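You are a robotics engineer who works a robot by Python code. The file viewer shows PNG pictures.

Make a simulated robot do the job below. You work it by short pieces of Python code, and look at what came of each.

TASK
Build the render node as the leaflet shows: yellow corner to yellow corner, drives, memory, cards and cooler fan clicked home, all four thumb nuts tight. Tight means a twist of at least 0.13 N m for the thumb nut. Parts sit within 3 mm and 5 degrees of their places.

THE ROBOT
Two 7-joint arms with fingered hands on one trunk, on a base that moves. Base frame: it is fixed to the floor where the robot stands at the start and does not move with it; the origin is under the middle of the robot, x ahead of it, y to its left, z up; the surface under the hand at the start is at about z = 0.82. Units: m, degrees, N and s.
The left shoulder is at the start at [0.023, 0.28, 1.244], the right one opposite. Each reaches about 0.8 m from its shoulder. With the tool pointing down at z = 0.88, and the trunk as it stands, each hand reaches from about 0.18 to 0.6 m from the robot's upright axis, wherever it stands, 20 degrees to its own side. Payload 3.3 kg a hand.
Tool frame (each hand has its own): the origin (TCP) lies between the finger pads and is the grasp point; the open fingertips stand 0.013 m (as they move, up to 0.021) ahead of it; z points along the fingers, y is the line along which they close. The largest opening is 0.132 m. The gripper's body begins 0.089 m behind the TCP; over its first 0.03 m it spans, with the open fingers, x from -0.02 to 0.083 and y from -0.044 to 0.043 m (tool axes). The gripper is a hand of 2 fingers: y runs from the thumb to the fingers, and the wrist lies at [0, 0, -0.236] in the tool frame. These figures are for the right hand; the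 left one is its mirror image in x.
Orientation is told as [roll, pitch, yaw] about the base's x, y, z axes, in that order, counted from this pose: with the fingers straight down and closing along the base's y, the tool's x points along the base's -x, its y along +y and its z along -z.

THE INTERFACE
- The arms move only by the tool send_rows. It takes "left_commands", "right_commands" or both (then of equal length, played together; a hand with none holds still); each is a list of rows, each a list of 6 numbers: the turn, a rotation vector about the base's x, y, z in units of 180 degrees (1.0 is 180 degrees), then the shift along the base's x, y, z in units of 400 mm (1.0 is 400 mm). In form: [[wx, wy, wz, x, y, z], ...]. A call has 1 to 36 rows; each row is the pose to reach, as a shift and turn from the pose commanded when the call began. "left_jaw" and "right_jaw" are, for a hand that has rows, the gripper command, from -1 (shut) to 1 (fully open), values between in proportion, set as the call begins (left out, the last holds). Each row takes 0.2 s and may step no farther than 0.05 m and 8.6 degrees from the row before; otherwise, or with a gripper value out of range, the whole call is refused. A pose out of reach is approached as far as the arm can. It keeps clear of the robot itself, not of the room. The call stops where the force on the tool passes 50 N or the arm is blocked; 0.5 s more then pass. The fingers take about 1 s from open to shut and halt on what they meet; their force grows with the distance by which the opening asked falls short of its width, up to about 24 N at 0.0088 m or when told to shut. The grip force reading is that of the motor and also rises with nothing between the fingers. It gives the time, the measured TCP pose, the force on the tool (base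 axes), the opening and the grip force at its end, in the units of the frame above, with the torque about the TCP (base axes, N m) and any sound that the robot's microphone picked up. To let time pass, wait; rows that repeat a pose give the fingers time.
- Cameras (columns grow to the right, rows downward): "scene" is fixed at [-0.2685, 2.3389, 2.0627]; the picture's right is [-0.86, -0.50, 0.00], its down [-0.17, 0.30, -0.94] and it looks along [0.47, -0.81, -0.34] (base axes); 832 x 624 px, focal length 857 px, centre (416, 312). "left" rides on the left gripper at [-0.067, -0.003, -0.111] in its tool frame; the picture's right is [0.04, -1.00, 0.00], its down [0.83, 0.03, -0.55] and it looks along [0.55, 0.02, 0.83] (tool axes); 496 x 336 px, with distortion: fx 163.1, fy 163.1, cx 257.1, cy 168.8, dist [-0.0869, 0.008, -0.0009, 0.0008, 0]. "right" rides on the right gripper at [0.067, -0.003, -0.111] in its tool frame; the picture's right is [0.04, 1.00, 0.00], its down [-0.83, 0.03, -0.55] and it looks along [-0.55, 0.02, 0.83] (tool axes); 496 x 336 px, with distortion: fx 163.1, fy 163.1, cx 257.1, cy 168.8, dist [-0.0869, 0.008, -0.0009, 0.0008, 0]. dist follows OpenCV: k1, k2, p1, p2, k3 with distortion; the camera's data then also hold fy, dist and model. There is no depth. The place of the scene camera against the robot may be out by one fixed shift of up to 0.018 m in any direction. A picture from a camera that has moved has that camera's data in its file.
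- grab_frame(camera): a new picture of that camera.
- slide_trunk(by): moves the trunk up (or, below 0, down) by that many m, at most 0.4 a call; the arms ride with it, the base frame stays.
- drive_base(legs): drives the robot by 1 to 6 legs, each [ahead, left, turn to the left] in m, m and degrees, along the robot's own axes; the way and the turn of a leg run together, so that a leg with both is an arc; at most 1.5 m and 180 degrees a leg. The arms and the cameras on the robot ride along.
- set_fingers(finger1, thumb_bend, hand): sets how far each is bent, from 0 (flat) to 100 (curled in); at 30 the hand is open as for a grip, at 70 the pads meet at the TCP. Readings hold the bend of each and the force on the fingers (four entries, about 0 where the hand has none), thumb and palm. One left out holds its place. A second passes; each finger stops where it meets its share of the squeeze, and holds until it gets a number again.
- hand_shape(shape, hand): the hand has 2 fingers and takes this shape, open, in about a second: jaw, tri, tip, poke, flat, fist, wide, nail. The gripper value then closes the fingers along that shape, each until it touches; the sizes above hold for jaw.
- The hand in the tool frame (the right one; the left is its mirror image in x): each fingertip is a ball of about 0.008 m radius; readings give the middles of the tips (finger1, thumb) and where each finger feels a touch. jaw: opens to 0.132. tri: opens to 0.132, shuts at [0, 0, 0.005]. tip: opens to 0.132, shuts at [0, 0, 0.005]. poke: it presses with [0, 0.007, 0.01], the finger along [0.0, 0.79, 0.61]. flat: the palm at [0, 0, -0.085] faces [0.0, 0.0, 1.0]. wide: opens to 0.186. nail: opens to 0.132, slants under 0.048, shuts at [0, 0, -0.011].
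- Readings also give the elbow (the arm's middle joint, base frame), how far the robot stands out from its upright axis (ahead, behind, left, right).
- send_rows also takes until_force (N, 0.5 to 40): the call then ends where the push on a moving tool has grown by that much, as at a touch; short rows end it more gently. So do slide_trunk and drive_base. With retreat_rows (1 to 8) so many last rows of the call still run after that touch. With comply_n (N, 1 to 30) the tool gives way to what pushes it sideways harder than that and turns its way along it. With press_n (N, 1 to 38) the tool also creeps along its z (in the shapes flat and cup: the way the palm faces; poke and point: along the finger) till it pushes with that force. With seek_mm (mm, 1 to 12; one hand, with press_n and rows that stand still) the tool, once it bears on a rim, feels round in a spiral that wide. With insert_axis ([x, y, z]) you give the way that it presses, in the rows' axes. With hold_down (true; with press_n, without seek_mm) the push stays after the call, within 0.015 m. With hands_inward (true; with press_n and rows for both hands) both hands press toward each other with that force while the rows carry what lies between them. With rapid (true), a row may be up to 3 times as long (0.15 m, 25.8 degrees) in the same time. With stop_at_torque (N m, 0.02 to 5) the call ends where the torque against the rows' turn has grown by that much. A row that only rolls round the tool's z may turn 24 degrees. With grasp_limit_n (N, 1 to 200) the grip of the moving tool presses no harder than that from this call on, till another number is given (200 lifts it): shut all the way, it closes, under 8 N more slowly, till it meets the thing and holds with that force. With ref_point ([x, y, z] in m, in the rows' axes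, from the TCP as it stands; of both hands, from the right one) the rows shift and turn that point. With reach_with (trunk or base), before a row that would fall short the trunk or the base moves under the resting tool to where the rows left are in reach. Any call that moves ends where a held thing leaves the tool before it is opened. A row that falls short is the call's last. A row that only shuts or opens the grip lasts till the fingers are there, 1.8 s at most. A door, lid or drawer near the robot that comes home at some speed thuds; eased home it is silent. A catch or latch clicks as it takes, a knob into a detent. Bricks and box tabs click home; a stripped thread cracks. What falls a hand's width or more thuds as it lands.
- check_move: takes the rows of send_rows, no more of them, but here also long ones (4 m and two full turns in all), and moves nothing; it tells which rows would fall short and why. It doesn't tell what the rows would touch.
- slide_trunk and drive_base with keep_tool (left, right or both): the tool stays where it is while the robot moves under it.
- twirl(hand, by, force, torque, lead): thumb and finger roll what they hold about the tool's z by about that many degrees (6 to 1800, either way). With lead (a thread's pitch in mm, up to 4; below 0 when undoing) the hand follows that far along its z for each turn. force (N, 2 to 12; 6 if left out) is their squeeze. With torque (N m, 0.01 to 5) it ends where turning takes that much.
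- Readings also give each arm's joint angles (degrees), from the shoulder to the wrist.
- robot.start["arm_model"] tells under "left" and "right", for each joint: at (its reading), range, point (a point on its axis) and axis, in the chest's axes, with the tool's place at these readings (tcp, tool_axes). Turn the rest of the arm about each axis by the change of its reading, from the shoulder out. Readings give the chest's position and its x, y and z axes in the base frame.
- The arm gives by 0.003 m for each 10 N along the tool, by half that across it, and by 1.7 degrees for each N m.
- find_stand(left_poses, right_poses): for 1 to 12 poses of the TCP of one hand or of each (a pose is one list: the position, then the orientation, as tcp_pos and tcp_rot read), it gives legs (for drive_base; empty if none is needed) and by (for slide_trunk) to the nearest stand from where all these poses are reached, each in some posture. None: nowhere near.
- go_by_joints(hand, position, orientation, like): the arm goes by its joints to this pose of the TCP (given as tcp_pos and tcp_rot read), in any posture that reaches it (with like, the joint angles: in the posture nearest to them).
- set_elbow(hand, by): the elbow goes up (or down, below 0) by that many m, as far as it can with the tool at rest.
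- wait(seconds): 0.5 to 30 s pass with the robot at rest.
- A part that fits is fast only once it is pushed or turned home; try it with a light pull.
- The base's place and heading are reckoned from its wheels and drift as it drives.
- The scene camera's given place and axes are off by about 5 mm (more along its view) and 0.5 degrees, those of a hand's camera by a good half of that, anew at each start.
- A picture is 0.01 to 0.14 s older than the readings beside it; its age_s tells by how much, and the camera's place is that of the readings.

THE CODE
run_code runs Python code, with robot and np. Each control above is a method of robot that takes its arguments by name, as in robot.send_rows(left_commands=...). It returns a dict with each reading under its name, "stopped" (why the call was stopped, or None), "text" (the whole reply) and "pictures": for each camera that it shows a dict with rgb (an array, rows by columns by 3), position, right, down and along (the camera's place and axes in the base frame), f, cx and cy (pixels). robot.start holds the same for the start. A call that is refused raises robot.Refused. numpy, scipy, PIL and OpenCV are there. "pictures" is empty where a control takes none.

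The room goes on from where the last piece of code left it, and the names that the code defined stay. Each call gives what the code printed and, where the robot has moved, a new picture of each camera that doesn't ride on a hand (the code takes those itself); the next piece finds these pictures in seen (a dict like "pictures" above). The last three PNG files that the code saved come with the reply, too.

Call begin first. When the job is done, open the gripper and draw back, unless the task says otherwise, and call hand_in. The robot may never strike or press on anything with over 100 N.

Request:
begin()

```text
The code runs in /workdir/runs/start0.
t: 0.0
left_tcp_pos: [0.3891, 0.1267, 1.1295]
left_tcp_rot: [0.1, 0.1, 0.0]
left_contact_force: [-0.2, 0.6, 0.2]
left_moment: [-0.04, -0.02, 0.02]
left_finger_gap: 0.132
left_grasp_force: 0.1
left_shape: jaw
left_bend: [30.0, 30.0]
left_finger forces: [0.1, 0.1, 0.1, 0.0, 0.0, 0.0]
left_fingertips: [[0.0002, 0.0741, 0.0054], [0.0005, -0.0753, 0.0048]]
left_joint angles: [134.9, 7.3, -114.1, 88.9, -73.9, 43.8, -101.6]
left_elbow: [0.2411, 0.2929, 1.4389]
right_tcp_pos: [0.3821, -0.1467, 1.0899]
right_tcp_rot: [0.0, 0.1, 0.0]
right_contact_force: [0.6, 1.2, 0.9]
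right_moment: [0.01, -0.02, -0.01]
right_finger_gap: 0.132
right_grasp_force: 0.1
right_shape: jaw
right_bend: [30.0, 30.0]
right_finger forces: [0.0, 0.0, 0.1, 0.0, 0.0, 0.1]
right_fingertips: [[0.0, 0.073, 0.0045], [-0.0002, -0.0741, 0.0041]]
right_joint angles: [128.4, 13.6, -110.0, 97.3, -75.1, 34.6, 81.8]
right_elbow: [0.2568, -0.3217, 1.4113]
trunk travel left (down, up): [-0.525, 0.236]
robot x, y, heading: [0.0015, 0.0032, -0.4]
stands out: [0.481, 0.28, 0.356, 0.385]
chest position: [0.0076, -0.0004, 1.2425]
chest axes: [[0.9998, 0.0, -0.0185], [0.0, 1.0, 0.0002], [0.0185, -0.0002, 0.9998]]
at 0 s; pictures: scene
```

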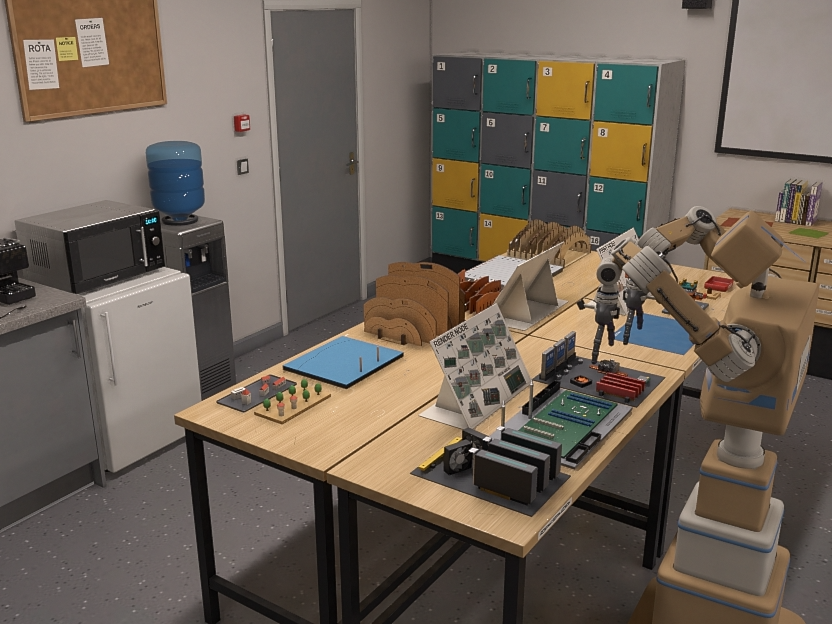

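```python
import cv2, numpy as np
from PIL import Image
print(robot.start.keys())
print(robot.start['arm_model'])
def save(p,name,s=1):
    im=Image.fromarray(p['rgb'] if isinstance(p,dict) else p)
    if s!=1: im=im.resize((int(im.width*s),int(im.height*s)),Image.LANCZOS)
    im.save(name)
r=robot.grab_frame(camera='left'); print(r.keys()); 
pl=r['pictures']['left']; print({k:v for k,v in pl.items() if k!='rgb'})
pr=robot.grab_frame(camera='right')['pictures']['right']
save(pl,'l.png',2); save(pr,'r.png',2)
ps=robot.start['pictures']['scene']
print({k:v for k,v in ps.items() if k!='rgb'})
save(ps['rgb'][280:540,390:690],'s.png',4)
```

```text
dict_keys(['stopped', 'text', 't', 'left_tcp_pos', 'left_tcp_rot', 'left_contact_force', 'left_moment', 'left_finger_gap', 'left_grasp_force', 'left_shape', 'left_bend', 'left_finger forces', 'left_fingertips', 'left_joint angles', 'left_elbow', 'right_tcp_pos', 'right_tcp_rot', 'right_contact_force', 'right_moment', 'right_finger_gap', 'right_grasp_force', 'right_shape', 'right_bend', 'right_finger forces', 'right_fingertips', 'right_joint angles', 'right_elbow', 'trunk travel left (down, up)', 'robot x, y, heading', 'stands out', 'chest position', 'chest axes', 'pictures', 'arm_model'])
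{'left': {'at': [134.93, 7.3, -114.12, 88.89, -73.88, 43.79, -101.55], 'range': [[-66.0, 170.0], [-23.0, 147.0], [-147.0, 147.0], [2.0, 144.0], [-84.0, 84.0], [-115.0, 115.0], [-172.0, 172.0]], 'point': [[0.0152, 0.2144, 0.0009], [0.0152, 0.2804, 0.0009], [0.0763, 0.2915, 0.0623], [0.2294, 0.2918, 0.1998], [0.3252, 0.1171, 0.1818], [0.3743, 0.127, 0.1317], [0.3755, 0.127, 0.0767]], 'axis': [[0.0, -1.0, 0.0002], [-0.7089, 0.0001, 0.7053], [-0.6996, -0.1271, -0.7032], [0.6104, 0.4052, -0.6806], [-0.6923, -0.1446, -0.707], [-0.2002, 0.9797, -0.0043], [-0.0214, 0.0, 0.9998]], 'slides': [False, False, False, False, False, False, False], 'tcp': [0.3794, 0.127, -0.1046], 'tool_axes': [[-0.9998, 0.0, -0.0214], [0.0, 1.0, 0.0], [0.0214, 0.0, -0.9998]]}, 'right': {'at': [128.39, 13.64, -110.03, 97.34, -75.14, 34.6, 81.79], 'range': [[-66.0, 170.0], [-23.0, 147.0], [-147.0, 147.0], [2.0, 144.0], [-84.0, 84.0], [-115.0, 115.0], [-172.0, 172.0]], 'point': [[0.0152, -0.214, 0.0009], [0.0152, -0.28, 0.001], [0.0815, -0.3006, 0.0539], [0.2473, -0.3228, 0.1739], [0.3268, -0.1409, 0.1497], [0.3678, -0.1467, 0.0923], [0.3689, -0.1467, 0.0373]], 'axis': [[0.0, -1.0, 0.0002], [0.6241, -0.0001, -0.7814], [0.7593, -0.2357, 0.6065], [-0.5232, 0.333, 0.7845], [0.8025, -0.1171, 0.585], [0.1429, 0.9897, 0.0021], [0.0211, -0.0009, -0.9998]], 'slides': [False, False, False, False, False, False, False], 'tcp': [0.3728, -0.1469, -0.144], 'tool_axes': [[-0.9998, 0.0002, -0.0211], [0.0002, 1.0, -0.0009], [0.0211, -0.0009, -0.9998]]}}
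dict_keys(['stopped', 'text', 'taken', 'pictures'])
{'position': array([0.4558, 0.123 , 1.2394]), 'right': array([-0.0414, -0.9992,  0.    ]), 'down': array([-0.832 ,  0.0345,  0.5536]), 'along': array([-0.5531,  0.0229, -0.8328]), 'f': 163.1, 'cx': 257.1, 'cy': 168.8, 'fy': 163.1, 'dist': array([-0.0869,  0.008 , -0.0009,  0.0008,  0.    ]), 'model': 'radial', 'age_s': 0.037}
{'position': array([-0.2685,  2.3389,  2.0627]), 'right': array([-0.8639, -0.5036,  0.    ]), 'down': array([-0.1725,  0.2959, -0.9395]), 'along': array([ 0.4731, -0.8117, -0.3425]), 'f': 857.2, 'cx': 416.0, 'cy': 312.0, 'age_s': 0.026}
at 0 s; pictures: l.png, r.png, s.png
```

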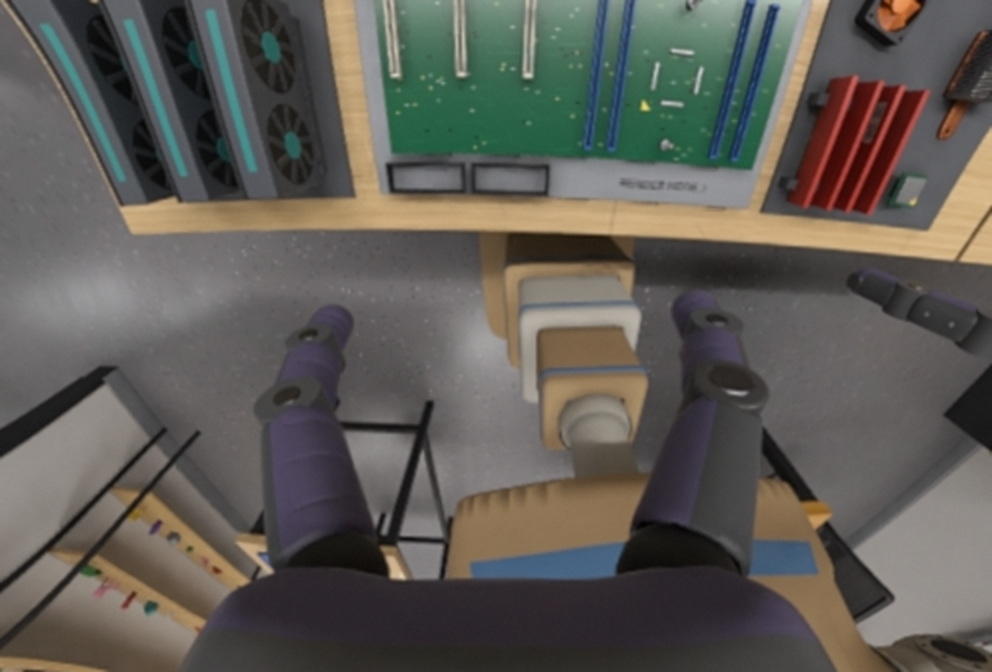

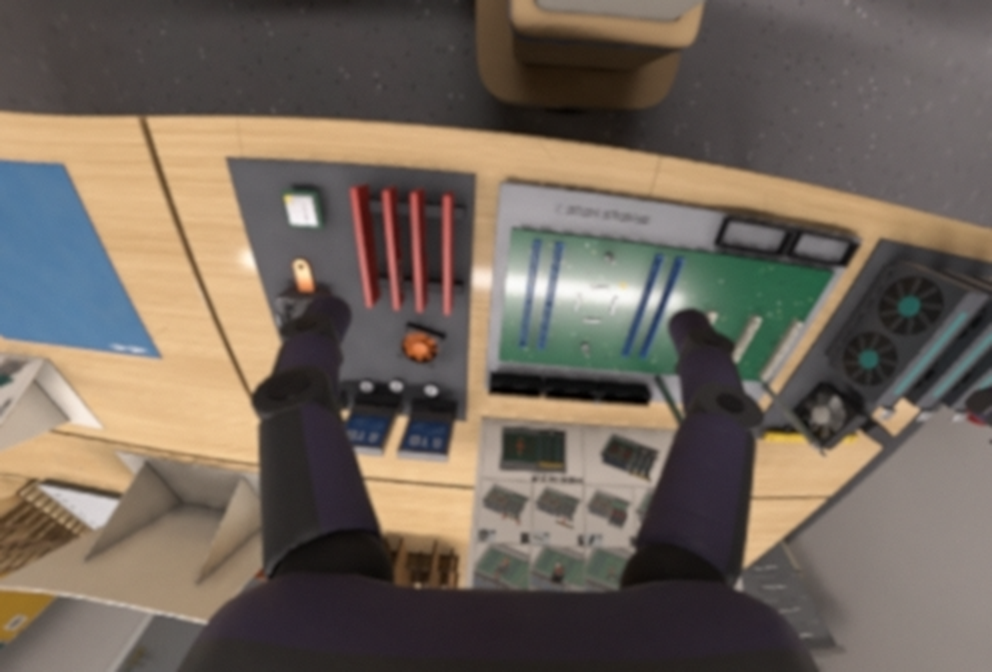

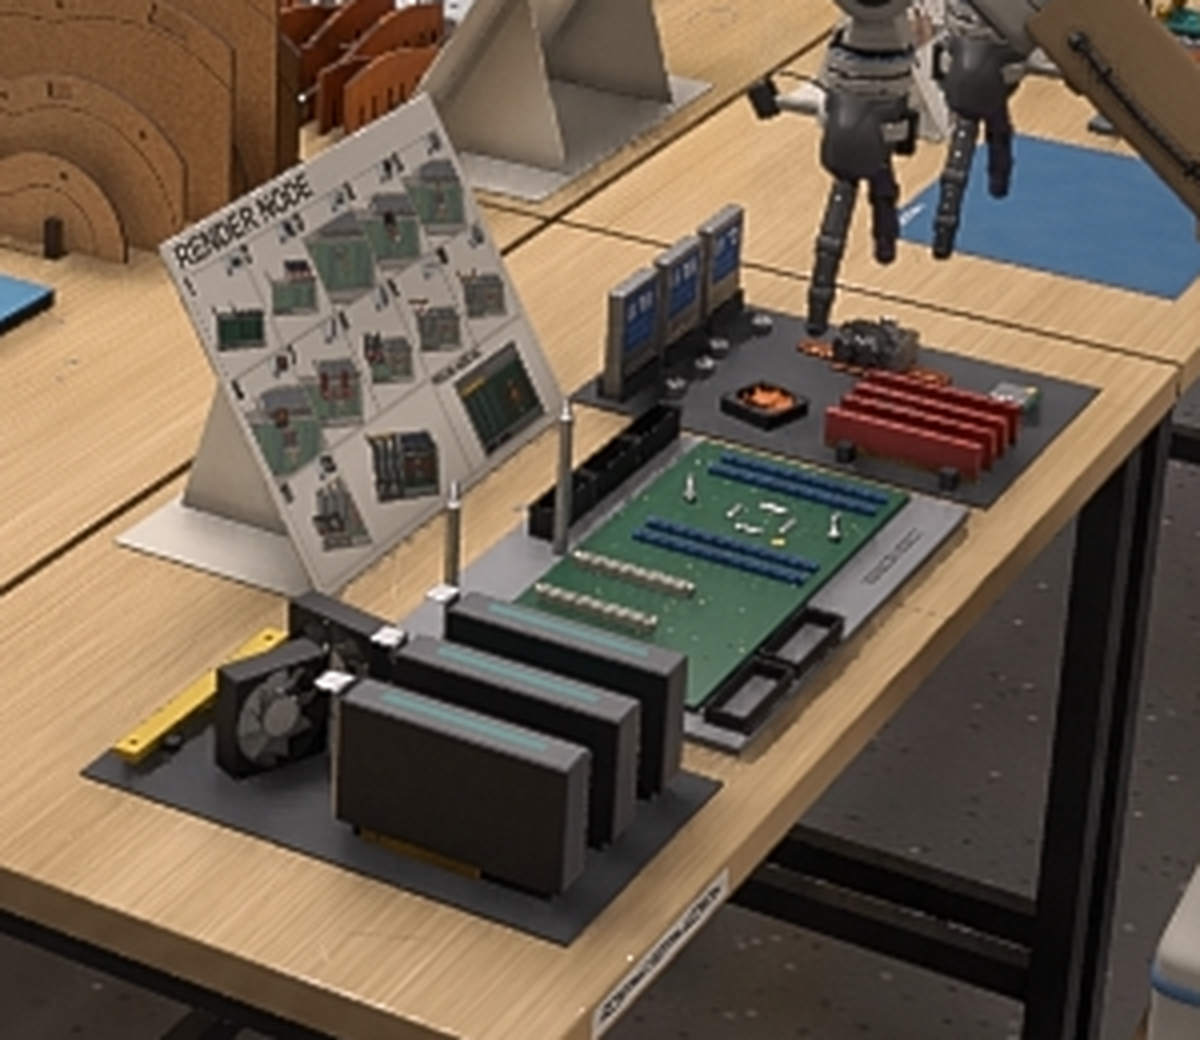

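```python
import time
from scipy.spatial.transform import Rotation as Rot
R0=np.diag([-1.,1.,-1.])
def RPY(r,p,y): return Rot.from_euler('xyz',[r,p,y],degrees=True).as_matrix()@R0
def toRPY(R): return Rot.from_matrix(R@R0.T).as_euler('xyz',degrees=True)
S=dict(robot.start)
def upd(r):
    global S
    if 'left_tcp_pos' in r: S=r
    return r
def pos(h): return np.array(S[h+'_tcp_pos'],float)
def rot(h): return RPY(*S[h+'_tcp_rot'])
def brief(h,r=None):
    r=r or S
    print(h,'t',r['t'],'pos',np.round(r[h+'_tcp_pos'],4),'rot',r[h+'_tcp_rot'],'F',r[h+'_contact_force'],'M',r[h+'_moment'],'gap',r[h+'_finger_gap'],'gf',r[h+'_grasp_force'],'stop',r['stopped'], r.get('sound',''))
def mkrows(dp,rv,step=0.04,astep=7.5,nmin=1):
    n=max(nmin,int(np.ceil(np.linalg.norm(dp)/step)),int(np.ceil(np.degrees(np.linalg.norm(rv))/astep)))
    return [list(np.r_[np.array(rv)*(i/n)/np.pi, np.array(dp)*(i/n)/0.4]) for i in range(1,n+1)]
def send(h,rows,jaw=None,**kw):
    a={h+'_commands':[[float(x) for x in r] for r in rows]}
    if jaw is not None: a[h+'_jaw']=float(jaw)
    a.update(kw)
    return upd(robot.send_rows(**a))
def delta(h,p=None,R=None):
    dp=np.zeros(3) if p is None else np.array(p,float)-pos(h)
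    if R is None: rv=np.zeros(3)
    else:
        if np.size(R)==3: R=RPY(*R)
        rv=Rot.from_matrix(R@rot(h).T).as_rotvec()
    return dp,rv
def goto(h,p=None,R=None,jaw=None,step=0.04,astep=7.5,v=True,**kw):
    dp,rv=delta(h,p,R)
    rows=mkrows(dp,rv,step,astep)
    if len(rows)>36:
        f=35/len(rows)
        r=send(h,mkrows(dp*f,rv*f,step,astep),jaw,**kw)
        if r['stopped']: 
            brief(h); return r
        return goto(h,p,R,jaw,step,astep,v,**kw)
    r=send(h,rows,jaw,**kw)
    if v or r['stopped']: brief(h)
    return r
def rel(h,dp,rv=(0,0,0),jaw=None,step=0.04,astep=7.5,hold=0,v=True,**kw):
    rows=mkrows(np.array(dp,float),np.radians(rv),step,astep)
    rows+= [rows[-1]]*hold
    r=send(h,rows,jaw,**kw)
    if v or r['stopped']: brief(h)
    return r
def chk(h,p=None,R=None):
    dp,rv=delta(h,p,R)
    r=robot.check_move(**{h+'_commands':[[float(x) for x in r] for r in mkrows(dp,rv,0.1,20)]})
    print(r['text']); return r
def grab(c): return robot.grab_frame(camera=c)['pictures'][c]
def KD(p):
    K=np.array([[p['f'],0,p['cx']],[0,p.get('fy',p['f']),p['cy']],[0,0,1.]])
    D=np.array(p.get('dist',np.zeros(5)),float)
    return K,D
def Rc(p): return np.array([p['right'],p['down'],p['along']],float)
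def proj(p,X):
    X=np.atleast_2d(np.array(X,float)); K,D=KD(p)
    c=(X-p['position'])@Rc(p).T
    x=c[:,0]/c[:,2]; y=c[:,1]/c[:,2]; r2=x*x+y*y
    k=1+D[0]*r2+D[1]*r2*r2+D[4]*r2**3
    xd=x*k+2*D[2]*x*y+D[3]*(r2+2*x*x); yd=y*k+D[2]*(r2+2*y*y)+2*D[3]*x*y
    return np.c_[K[0,0]*xd+K[0,2],K[1,1]*yd+K[1,2]]
def ray(p,uv):
    K,D=KD(p)
    n=cv2.undistortPointsIter(np.array(uv,float).reshape(-1,1,2),K,D,None,None,(cv2.TERM_CRITERIA_COUNT|cv2.TERM_CRITERIA_EPS,100,1e-9)).reshape(-1,2)
    d=np.c_[n,np.ones(len(n))]@Rc(p)
    return d/np.linalg.norm(d,axis=1,keepdims=True)
def onz(p,uv,z):
    d=ray(p,uv); t=(z-p['position'][2])/d[:,2]
    return np.squeeze(p['position']+d*t[:,None])
def tri(obs):
    A=np.zeros((3,3));b=np.zeros(3)
    for p,uv in obs:
        d=ray(p,uv)[0]; M=np.eye(3)-np.outer(d,d); A+=M; b+=M@p['position']
    X=np.linalg.solve(A,b)
    return X,[np.round(proj(p,X)[0]-uv,2) for p,uv in obs]
np.set_printoptions(precision=4,suppress=True,linewidth=160)
# leaflet corners by scene cam: bottom edge on table
f=lambda u,v:(390+u/4,280+v/4)
for n,uv in dict(bl=f(315,590),br=f(560,415),post1=f(560,552),mat=f(567,943),tray=f(740,750),tray2=f(968,510)).items(): print(n,onz(ps,uv,0.82))
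print(robot.grab_frame(camera='left')['text'])
print(cv2.__version__)
```

```text
bl [0.7824 0.2121 0.82  ]
br [ 0.7459 -0.1808  0.82  ]
post1 [0.6442 0.0574 0.82  ]
mat [0.4243 0.5613 0.82  ]
tray [0.4137 0.2761 0.82  ]
tray2 [ 0.3879 -0.1779  0.82  ]
taken
4.12.0
at 0 s; pictures: none, as the robot has not moved
```

```python
goto('right',[0.36,-0.32,1.10])
chk('left',[0.66,0.08,1.07],[0,-85,0])
chk('left',[0.72,0.0,1.05],[0,-85,-10])
print(robot.find_stand(left_poses=[[0.77,0.1,1.03,0,-85,0],[0.77,-0.1,1.03,0,-85,0]])['text'])
```

```text
right t 2.1 pos [ 0.3597 -0.3229  1.1009] rot [0.0, 0.1, 0.0] F [0.3, -0.5, -0.5] M [-0.02, 0.0, -0.02] gap 0.132 gf 0.1 stop None 
every row is in reach
left fingertips at the last pose, as now bent (base frame): [[0.664, 0.155, 1.071], [0.664, 0.006, 1.071]]
every row is in reach
left fingertips at the last pose, as now bent (base frame): [[0.737, 0.073, 1.051], [0.711, -0.074, 1.051]]
legs: [[0.15, -0.15, 0.0]]
by: -0.1
at 2 s; pictures: scene
```

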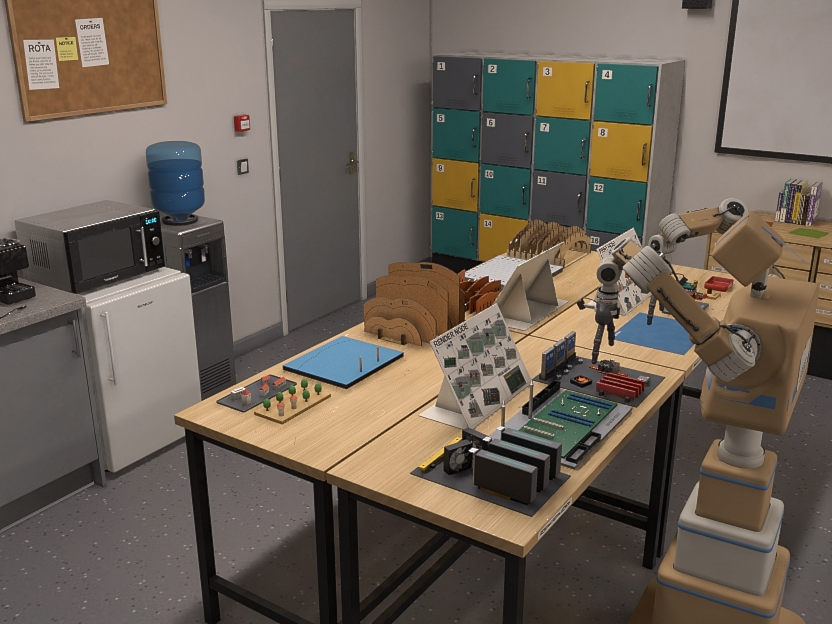

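```python
goto('left',[0.64,0.06,1.09],[0,-80,0])
print(S['left_joint angles'],S['left_elbow'])
L0=grab('left'); save(L0,'l.png',3)
```

```text
left t 5.4 pos [0.6397 0.0626 1.0935] rot [0.8, -80.2, -1.3] F [0.2, -0.5, -0.2] M [0.0, 0.02, 0.0] gap 0.132 gf 0.1 stop None 
[107.4, -7.7, -129.8, 80.6, -50.5, -57.7, -90.0] [0.3013, 0.2198, 1.3069]
at 5 s; pictures: scene, l.png
```

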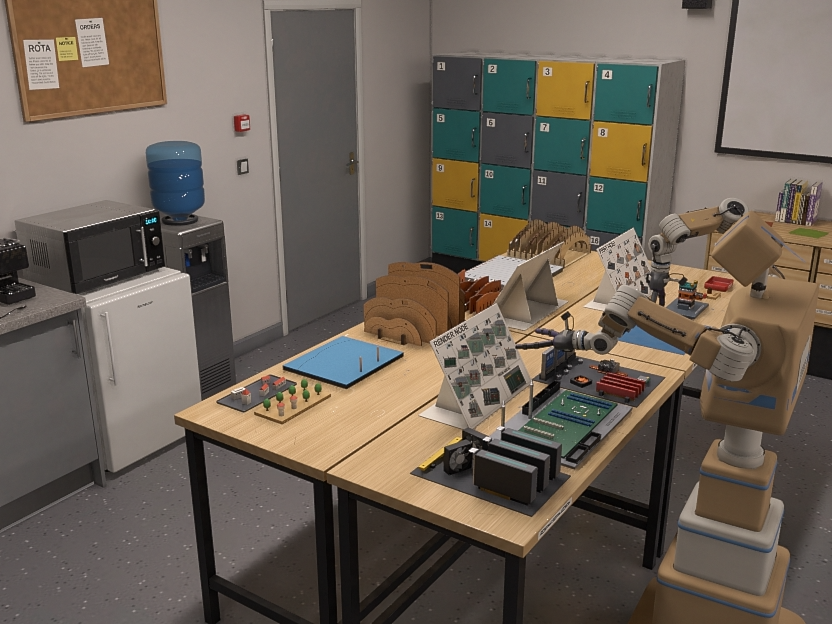

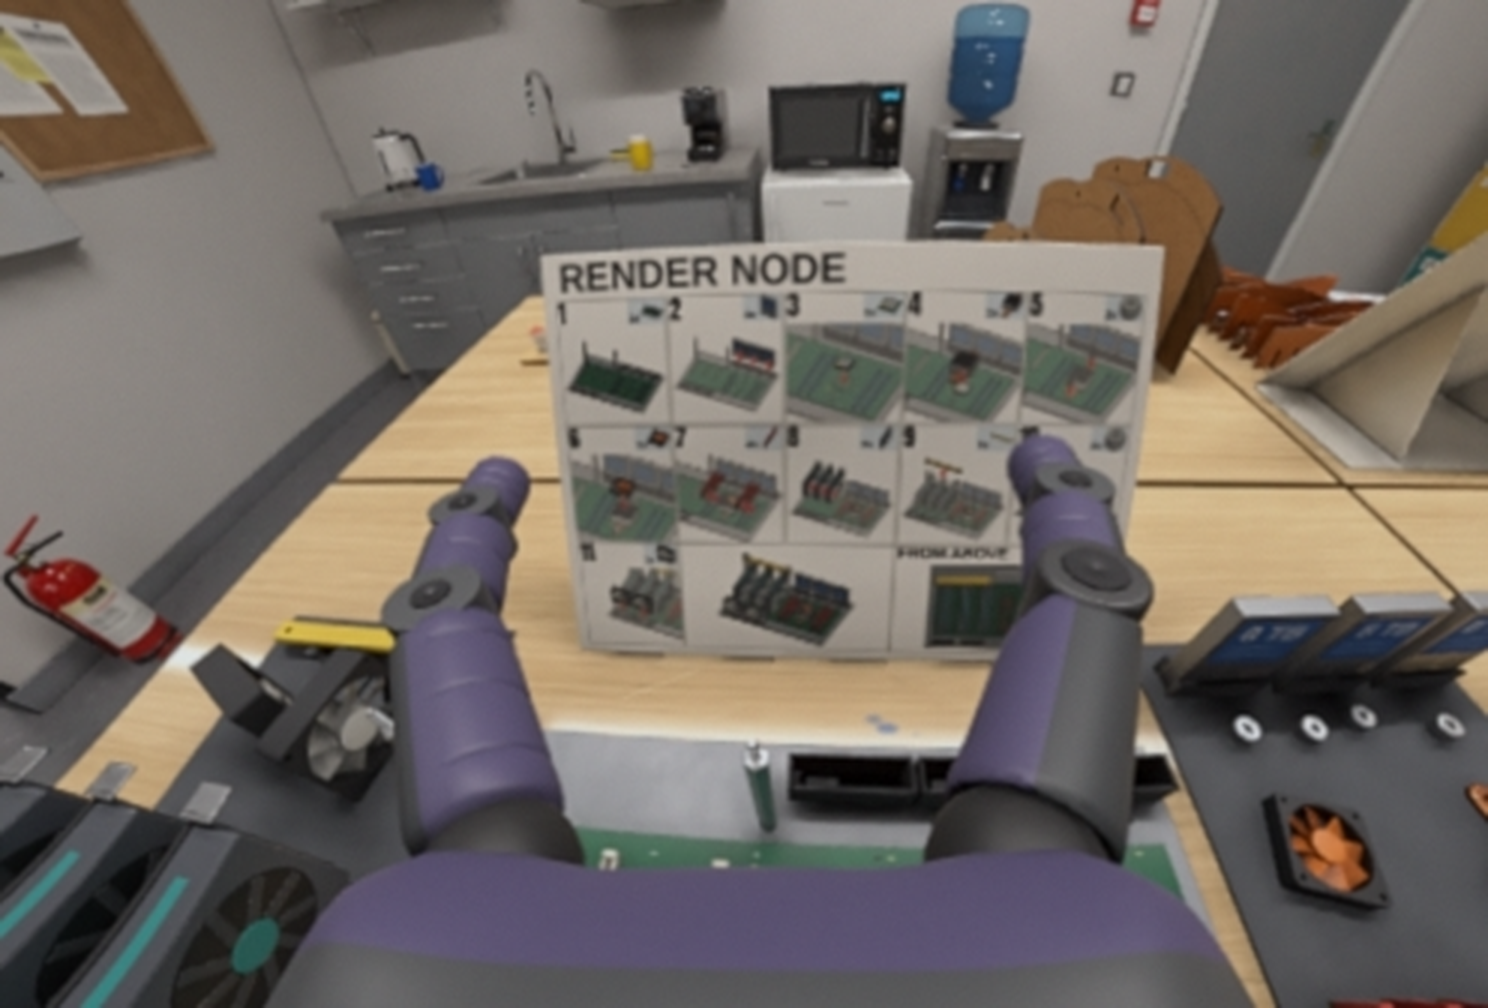

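```python
print(onz(L0,[(583/3,650/3),(1000/3,660/3)],0.823))
print(tri([(L0,(543/3,255/3)),(ps,f(160,245))]))
print(tri([(L0,(1163/3,246/3)),(ps,f(428,92))]))
print(tri([(L0,(583/3,650/3)),(ps,f(315,592))]))
print(tri([(L0,(755/3,745/3)),(ps,f(566,402))]))
print(tri([(L0,(1247/3,728/3)),(ps,f(675,384))]))
```

```text
[[ 0.7501  0.2299  0.823 ]
 [ 0.7274 -0.108   0.823 ]]
(array([0.9144, 0.2244, 1.0838]), [array([ 0.02, -0.42]), array([0.1 , 0.26])])
(array([ 0.8981, -0.2201,  1.0777]), [array([-0.65,  0.82]), array([ 0.17, -0.54])])
(array([0.762 , 0.2329, 0.825 ]), [array([-0.27, -4.55]), array([2.95, 2.36])])
(array([0.6296, 0.0778, 0.9576]), [array([-1.25, -6.06]), array([2.37, 1.1 ])])
(array([ 0.6611, -0.2583,  0.8378]), [array([-4.24, -4.07]), array([3.1, 0.1])])
at 5 s; pictures: none, as the robot has not moved
```

```python
r=upd(robot.drive_base(legs=[[0.14,0,0]])); print(r['text'])
L1=grab('left'); save(L1,'l.png',3)
```

```text
t: 7.2
left_tcp_pos: [0.7775, 0.0664, 1.0934]
left_tcp_rot: [1.0, -80.2, -1.2]
left_contact_force: [0.2, 0.8, 0.0]
left_moment: [-0.02, -0.03, 0.01]
left_finger_gap: 0.132
left_grasp_force: 0.1
left_shape: jaw
left_bend: [30.0, 30.0]
left_finger forces: [0.0, 0.1, 0.1, 0.0, 0.1, 0.0]
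left_fingertips: [[0.0002, 0.0741, 0.0054], [0.0005, -0.0753, 0.0048]]
left_joint angles: [107.5, -7.6, -129.6, 80.8, -50.9, -57.9, -89.8]
left_elbow: [0.4406, 0.2218, 1.3095]
right_tcp_pos: [0.4991, -0.3213, 1.101]
right_tcp_rot: [0.0, 0.0, 0.1]
right_contact_force: [-0.6, 0.0, 0.0]
right_moment: [-0.04, 0.0, 0.02]
right_finger_gap: 0.132
right_grasp_force: 0.1
right_shape: jaw
right_bend: [30.0, 30.0]
right_finger forces: [0.0, 0.0, 0.0, 0.0, 0.1, 0.1]
right_fingertips: [[0.0, 0.073, 0.0045], [-0.0002, -0.0741, 0.0041]]
right_joint angles: [143.6, 39.2, -129.2, 110.8, -74.9, 35.3, 62.4]
right_elbow: [0.3254, -0.4457, 1.4261]
trunk travel left (down, up): [-0.524, 0.237]
robot x, y, heading: [0.1398, 0.0023, 0.1]
stands out: [0.654, 0.288, 0.337, 0.523]
chest position: [0.1481, -0.0014, 1.2416]
chest axes: [[0.9998, 0.0019, -0.0179], [-0.0019, 1.0, 0.0014], [0.0179, -0.0014, 0.9998]]
at 7 s; pictures: scene, l.png
```

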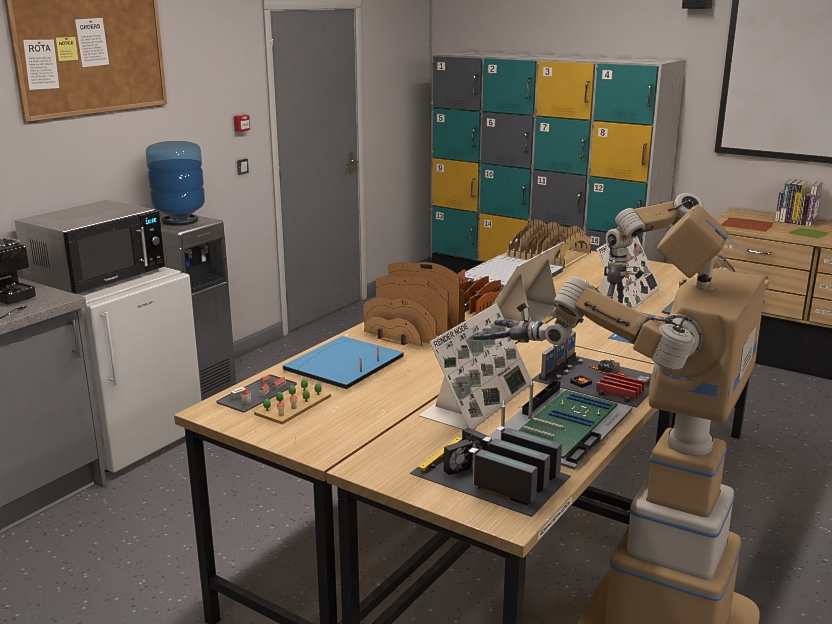

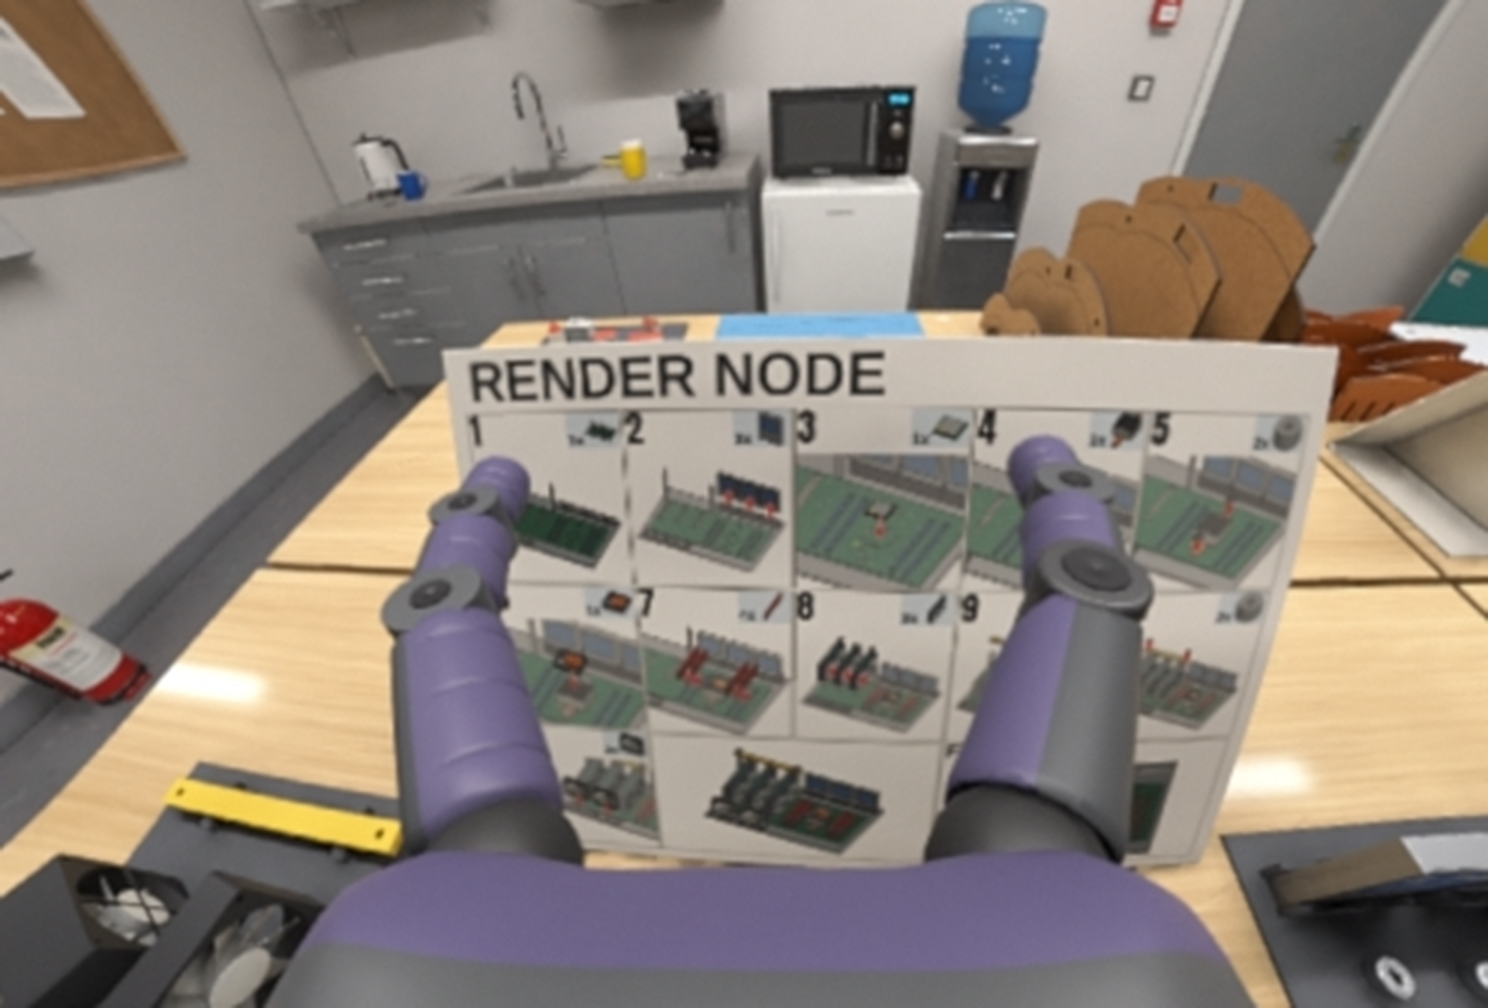

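```python
print(tri([(L0,(543/3,255/3)),(L1,(445/3,350/3)),(ps,f(160,245))]))
print(tri([(L0,(1163/3,246/3)),(L1,(1337/3,347/3)),(ps,f(428,92))]))
print(onz(L1,[(1200/3,862/3)],0.823))
TL=np.array([0.912,0.224,1.084]);TR=np.array([0.898,-0.22,1.082]);BL=np.array([0.747,0.229,0.824])
eu=(TR-TL)/np.linalg.norm(TR-TL); ev=(BL-TL); ev-=eu*(ev@eu); ev/=np.linalg.norm(ev); nn=np.cross(ev,eu); print(eu,ev,nn)
def rect(p,u0,u1,v0,v1,res=0.0002,O=None,a=None,b=None):
    O=TL if O is None else O; a=eu if a is None else a; b=ev if b is None else b
    us=np.arange(u0,u1,res); vs=np.arange(v0,v1,res)
    U,V=np.meshgrid(us,vs); X=O+U[...,None]*a+V[...,None]*b
    uv=proj(p,X.reshape(-1,3)).reshape(len(vs),len(us),2).astype(np.float32)
    return cv2.remap(p['rgb'],uv[...,0],uv[...,1],cv2.INTER_CUBIC)
LP={}
def leafview(u,v,pitch=-80,off=0.035,yaw=0):
    P=TL+eu*u+ev*v+nn*off
    r=goto('left',P,[0,pitch,yaw]); 
    LP[(u,v)]=grab('left'); return LP[(u,v)]
p=leafview(0.09,0.085,-82); save(p,'a.png',3)
p=leafview(0.22,0.085,-82); save(p,'b.png',3)
chk('left',TL+eu*0.35+ev*0.085+nn*0.035,[0,-82,-10])
```

```text
(array([0.9107, 0.2276, 1.0838]), [array([-2.01,  0.24]), array([ 2.8 , -2.57]), array([0.65, 0.84])])
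(array([ 0.8947, -0.2203,  1.0772]), [array([0.28, 1.51]), array([-3.01, -2.4 ]), array([ 1.08, -0.27])])
[ 0.7184 -0.1863  0.823 ]
[-0.0315 -0.9995 -0.0045] [-0.5356  0.0207 -0.8442] [-0.8439  0.0242  0.536 ]
left t 8.9 pos [0.8343 0.1378 1.0319] rot [-0.5, -82.1, 0.1] F [0.3, -0.7, -0.4] M [0.0, -0.02, -0.01] gap 0.132 gf 0.0 stop None 
left t 10.8 pos [0.8335 0.0039 1.0299] rot [0.7, -81.7, -0.6] F [0.6, -1.0, 0.3] M [-0.01, -0.01, 0.01] gap 0.132 gf 0.0 stop None 
left hand would fall short: row 1, 2 (row 1: the arm would meet the robot's body; short by 0.053 m and 5.0 degrees; no clear posture reaches the last pose from here; it does with the base 0.071 m ahead and -0.071 to the left; with reach_with the robot looks for a place from which the rows are in reach)
left fingertips at the last pose, as now bent (base frame): [[0.842, -0.05, 1.028], [0.816, -0.197, 1.028]]
at 11 s; pictures: scene, a.png, b.png
```

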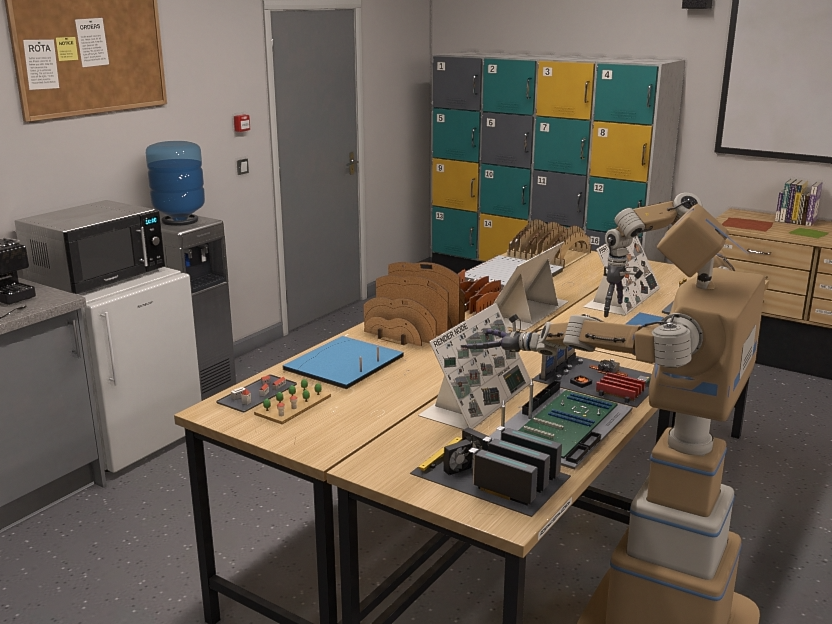

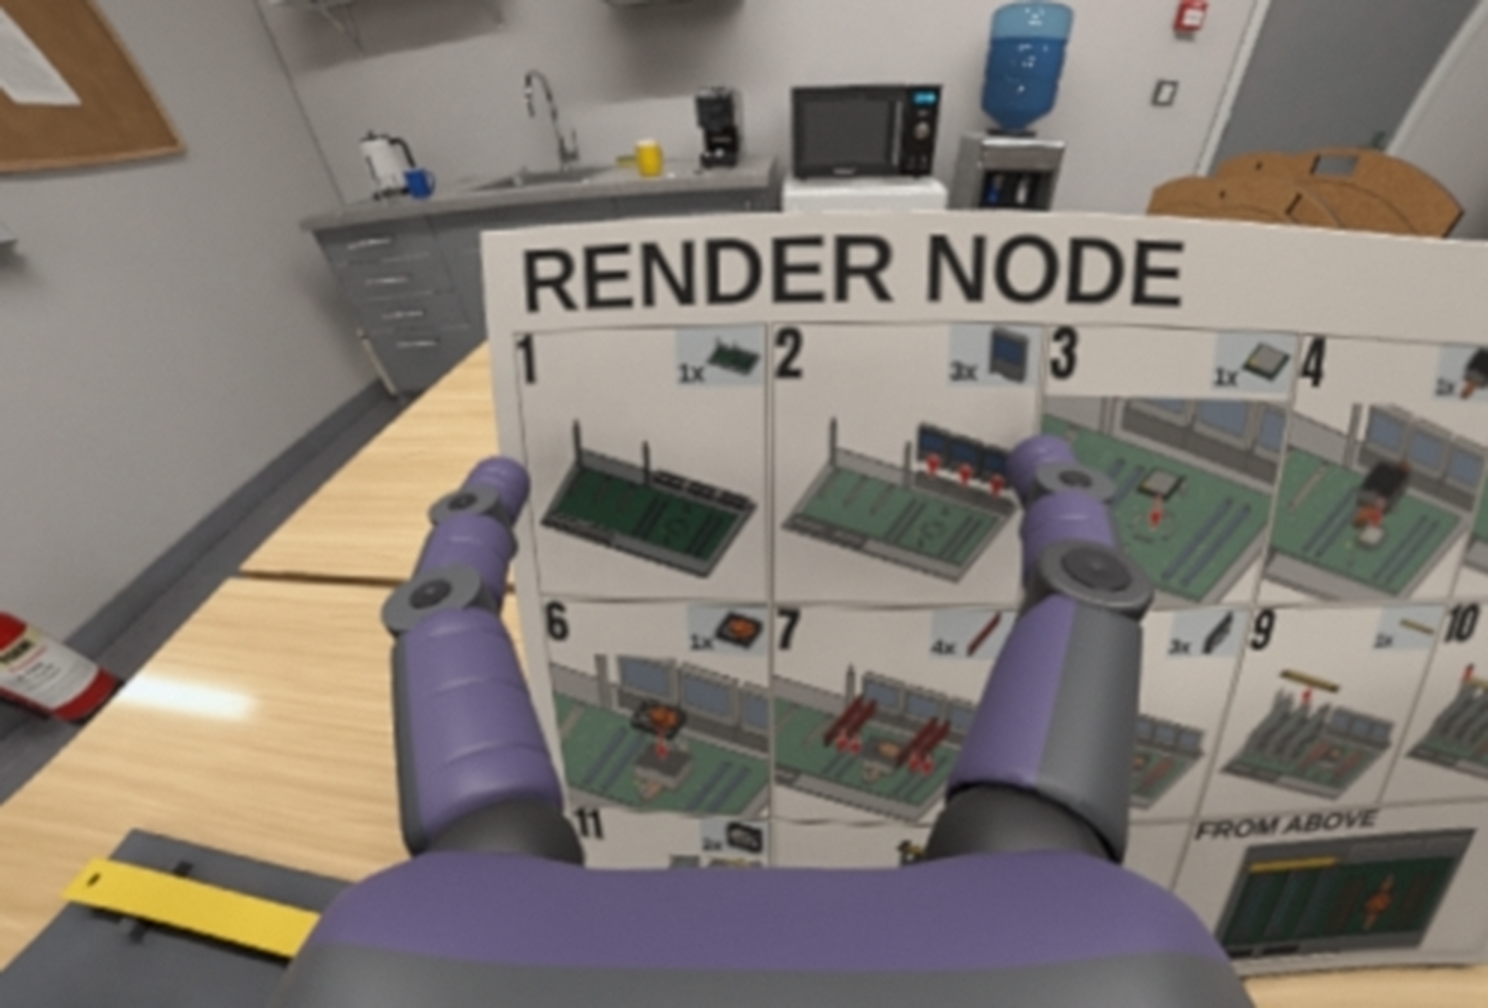

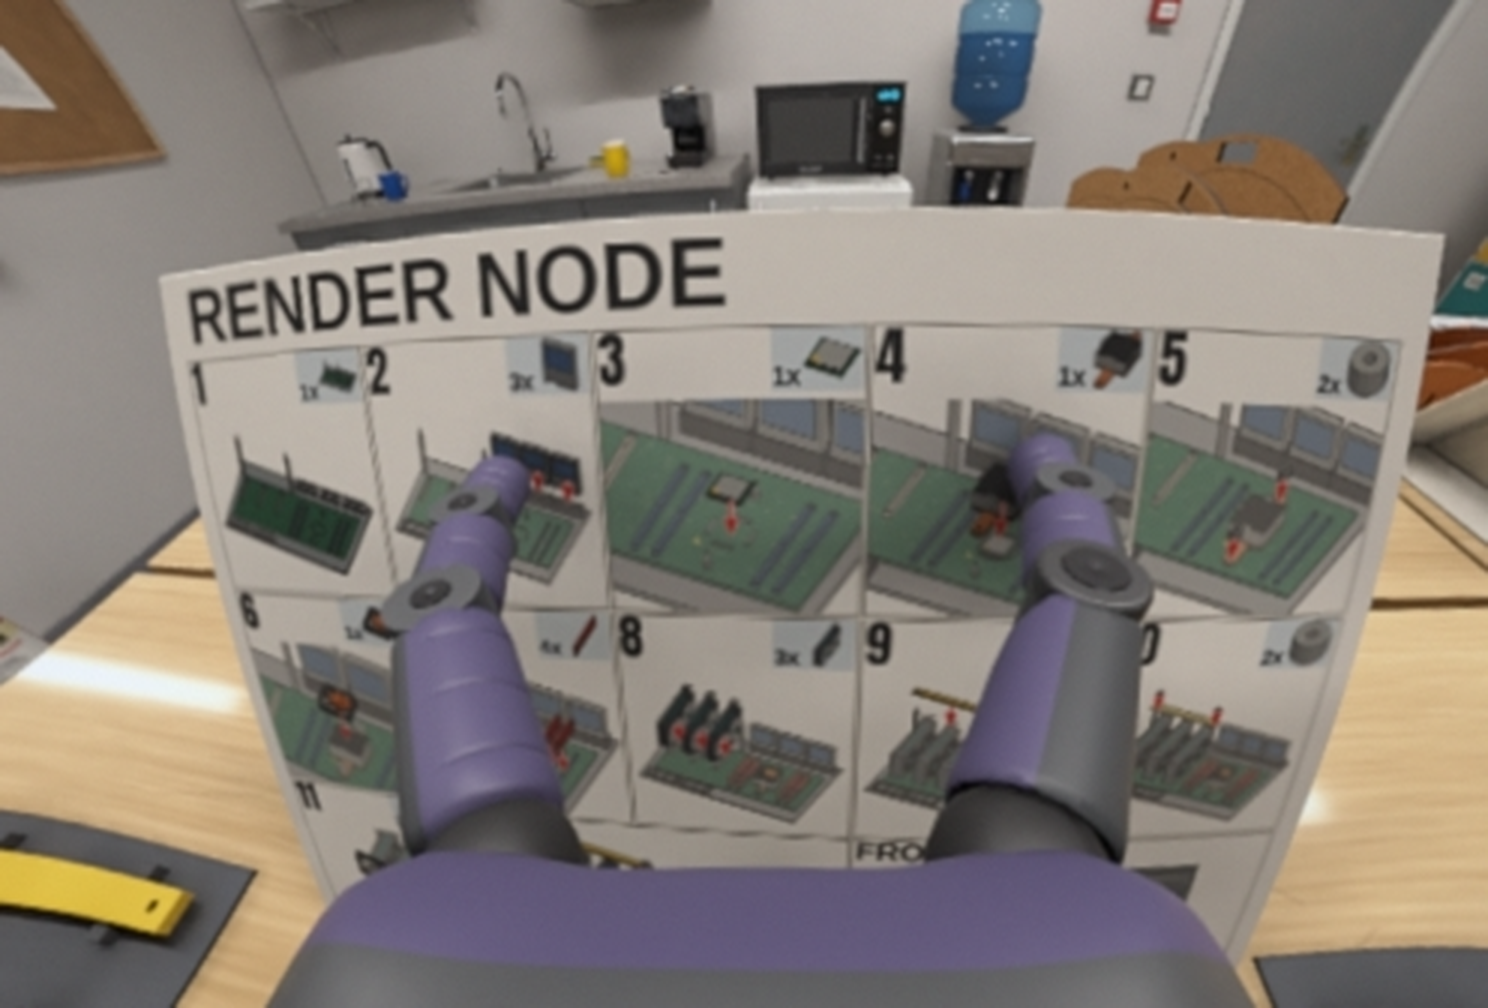

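```python
goto('left',[0.78,0.06,1.06],[0,-45,0])
print(S['left_elbow'])
p=leafview(0.06,0.21,-45,off=0.035); print(S['left_elbow']); save(p,'a.png',3)
goto('left',[0.77,0.10,1.0],[0,-45,0])
p=leafview(0.2,0.21,-45,off=0.035); print(S['left_elbow']); save(p,'b.png',3)
chk('left',TL+eu*0.33+ev*0.21+nn*0.035,[0,-45,-25])
```

```text
left t 13.0 pos [0.7787 0.06   1.0604] rot [0.0, -45.1, 0.1] F [0.0, -0.3, -1.0] M [0.0, 0.01, 0.0] gap 0.132 gf 0.1 stop None 
[0.4498, 0.2336, 1.2682]
left t 14.5 pos [0.7651 0.1712 0.9263] rot [0.0, -45.1, 0.1] F [-0.8, 0.2, 0.8] M [0.04, 0.0, 0.03] gap 0.132 gf 0.1 stop None 
[0.4445, 0.3482, 1.1932]
left t 15.7 pos [0.7704 0.1001 0.9976] rot [0.0, -45.1, 0.2] F [0.1, -0.2, -1.0] M [-0.01, 0.01, 0.02] gap 0.132 gf 0.0 stop None 
left t 16.7 pos [0.7656 0.0267 0.9226] rot [0.2, -44.6, -0.4] F [-0.1, -0.5, -0.4] M [0.0, -0.04, 0.03] gap 0.132 gf 0.1 stop None 
[0.4389, 0.2012, 1.1917]
left hand would fall short: row 2 (row 2: the arm would meet the robot's body; short by 0.056 m and 11.0 degrees; no clear posture reaches the last pose from here; it does with the base 0.1 m ahead and 0.0 to the left; with reach_with the robot looks for a place from which the rows are in reach)
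left fingertips at the last pose, as now bent (base frame): [[0.794, -0.034, 0.923], [0.731, -0.169, 0.923]]
at 17 s; pictures: scene, a.png, b.png
```

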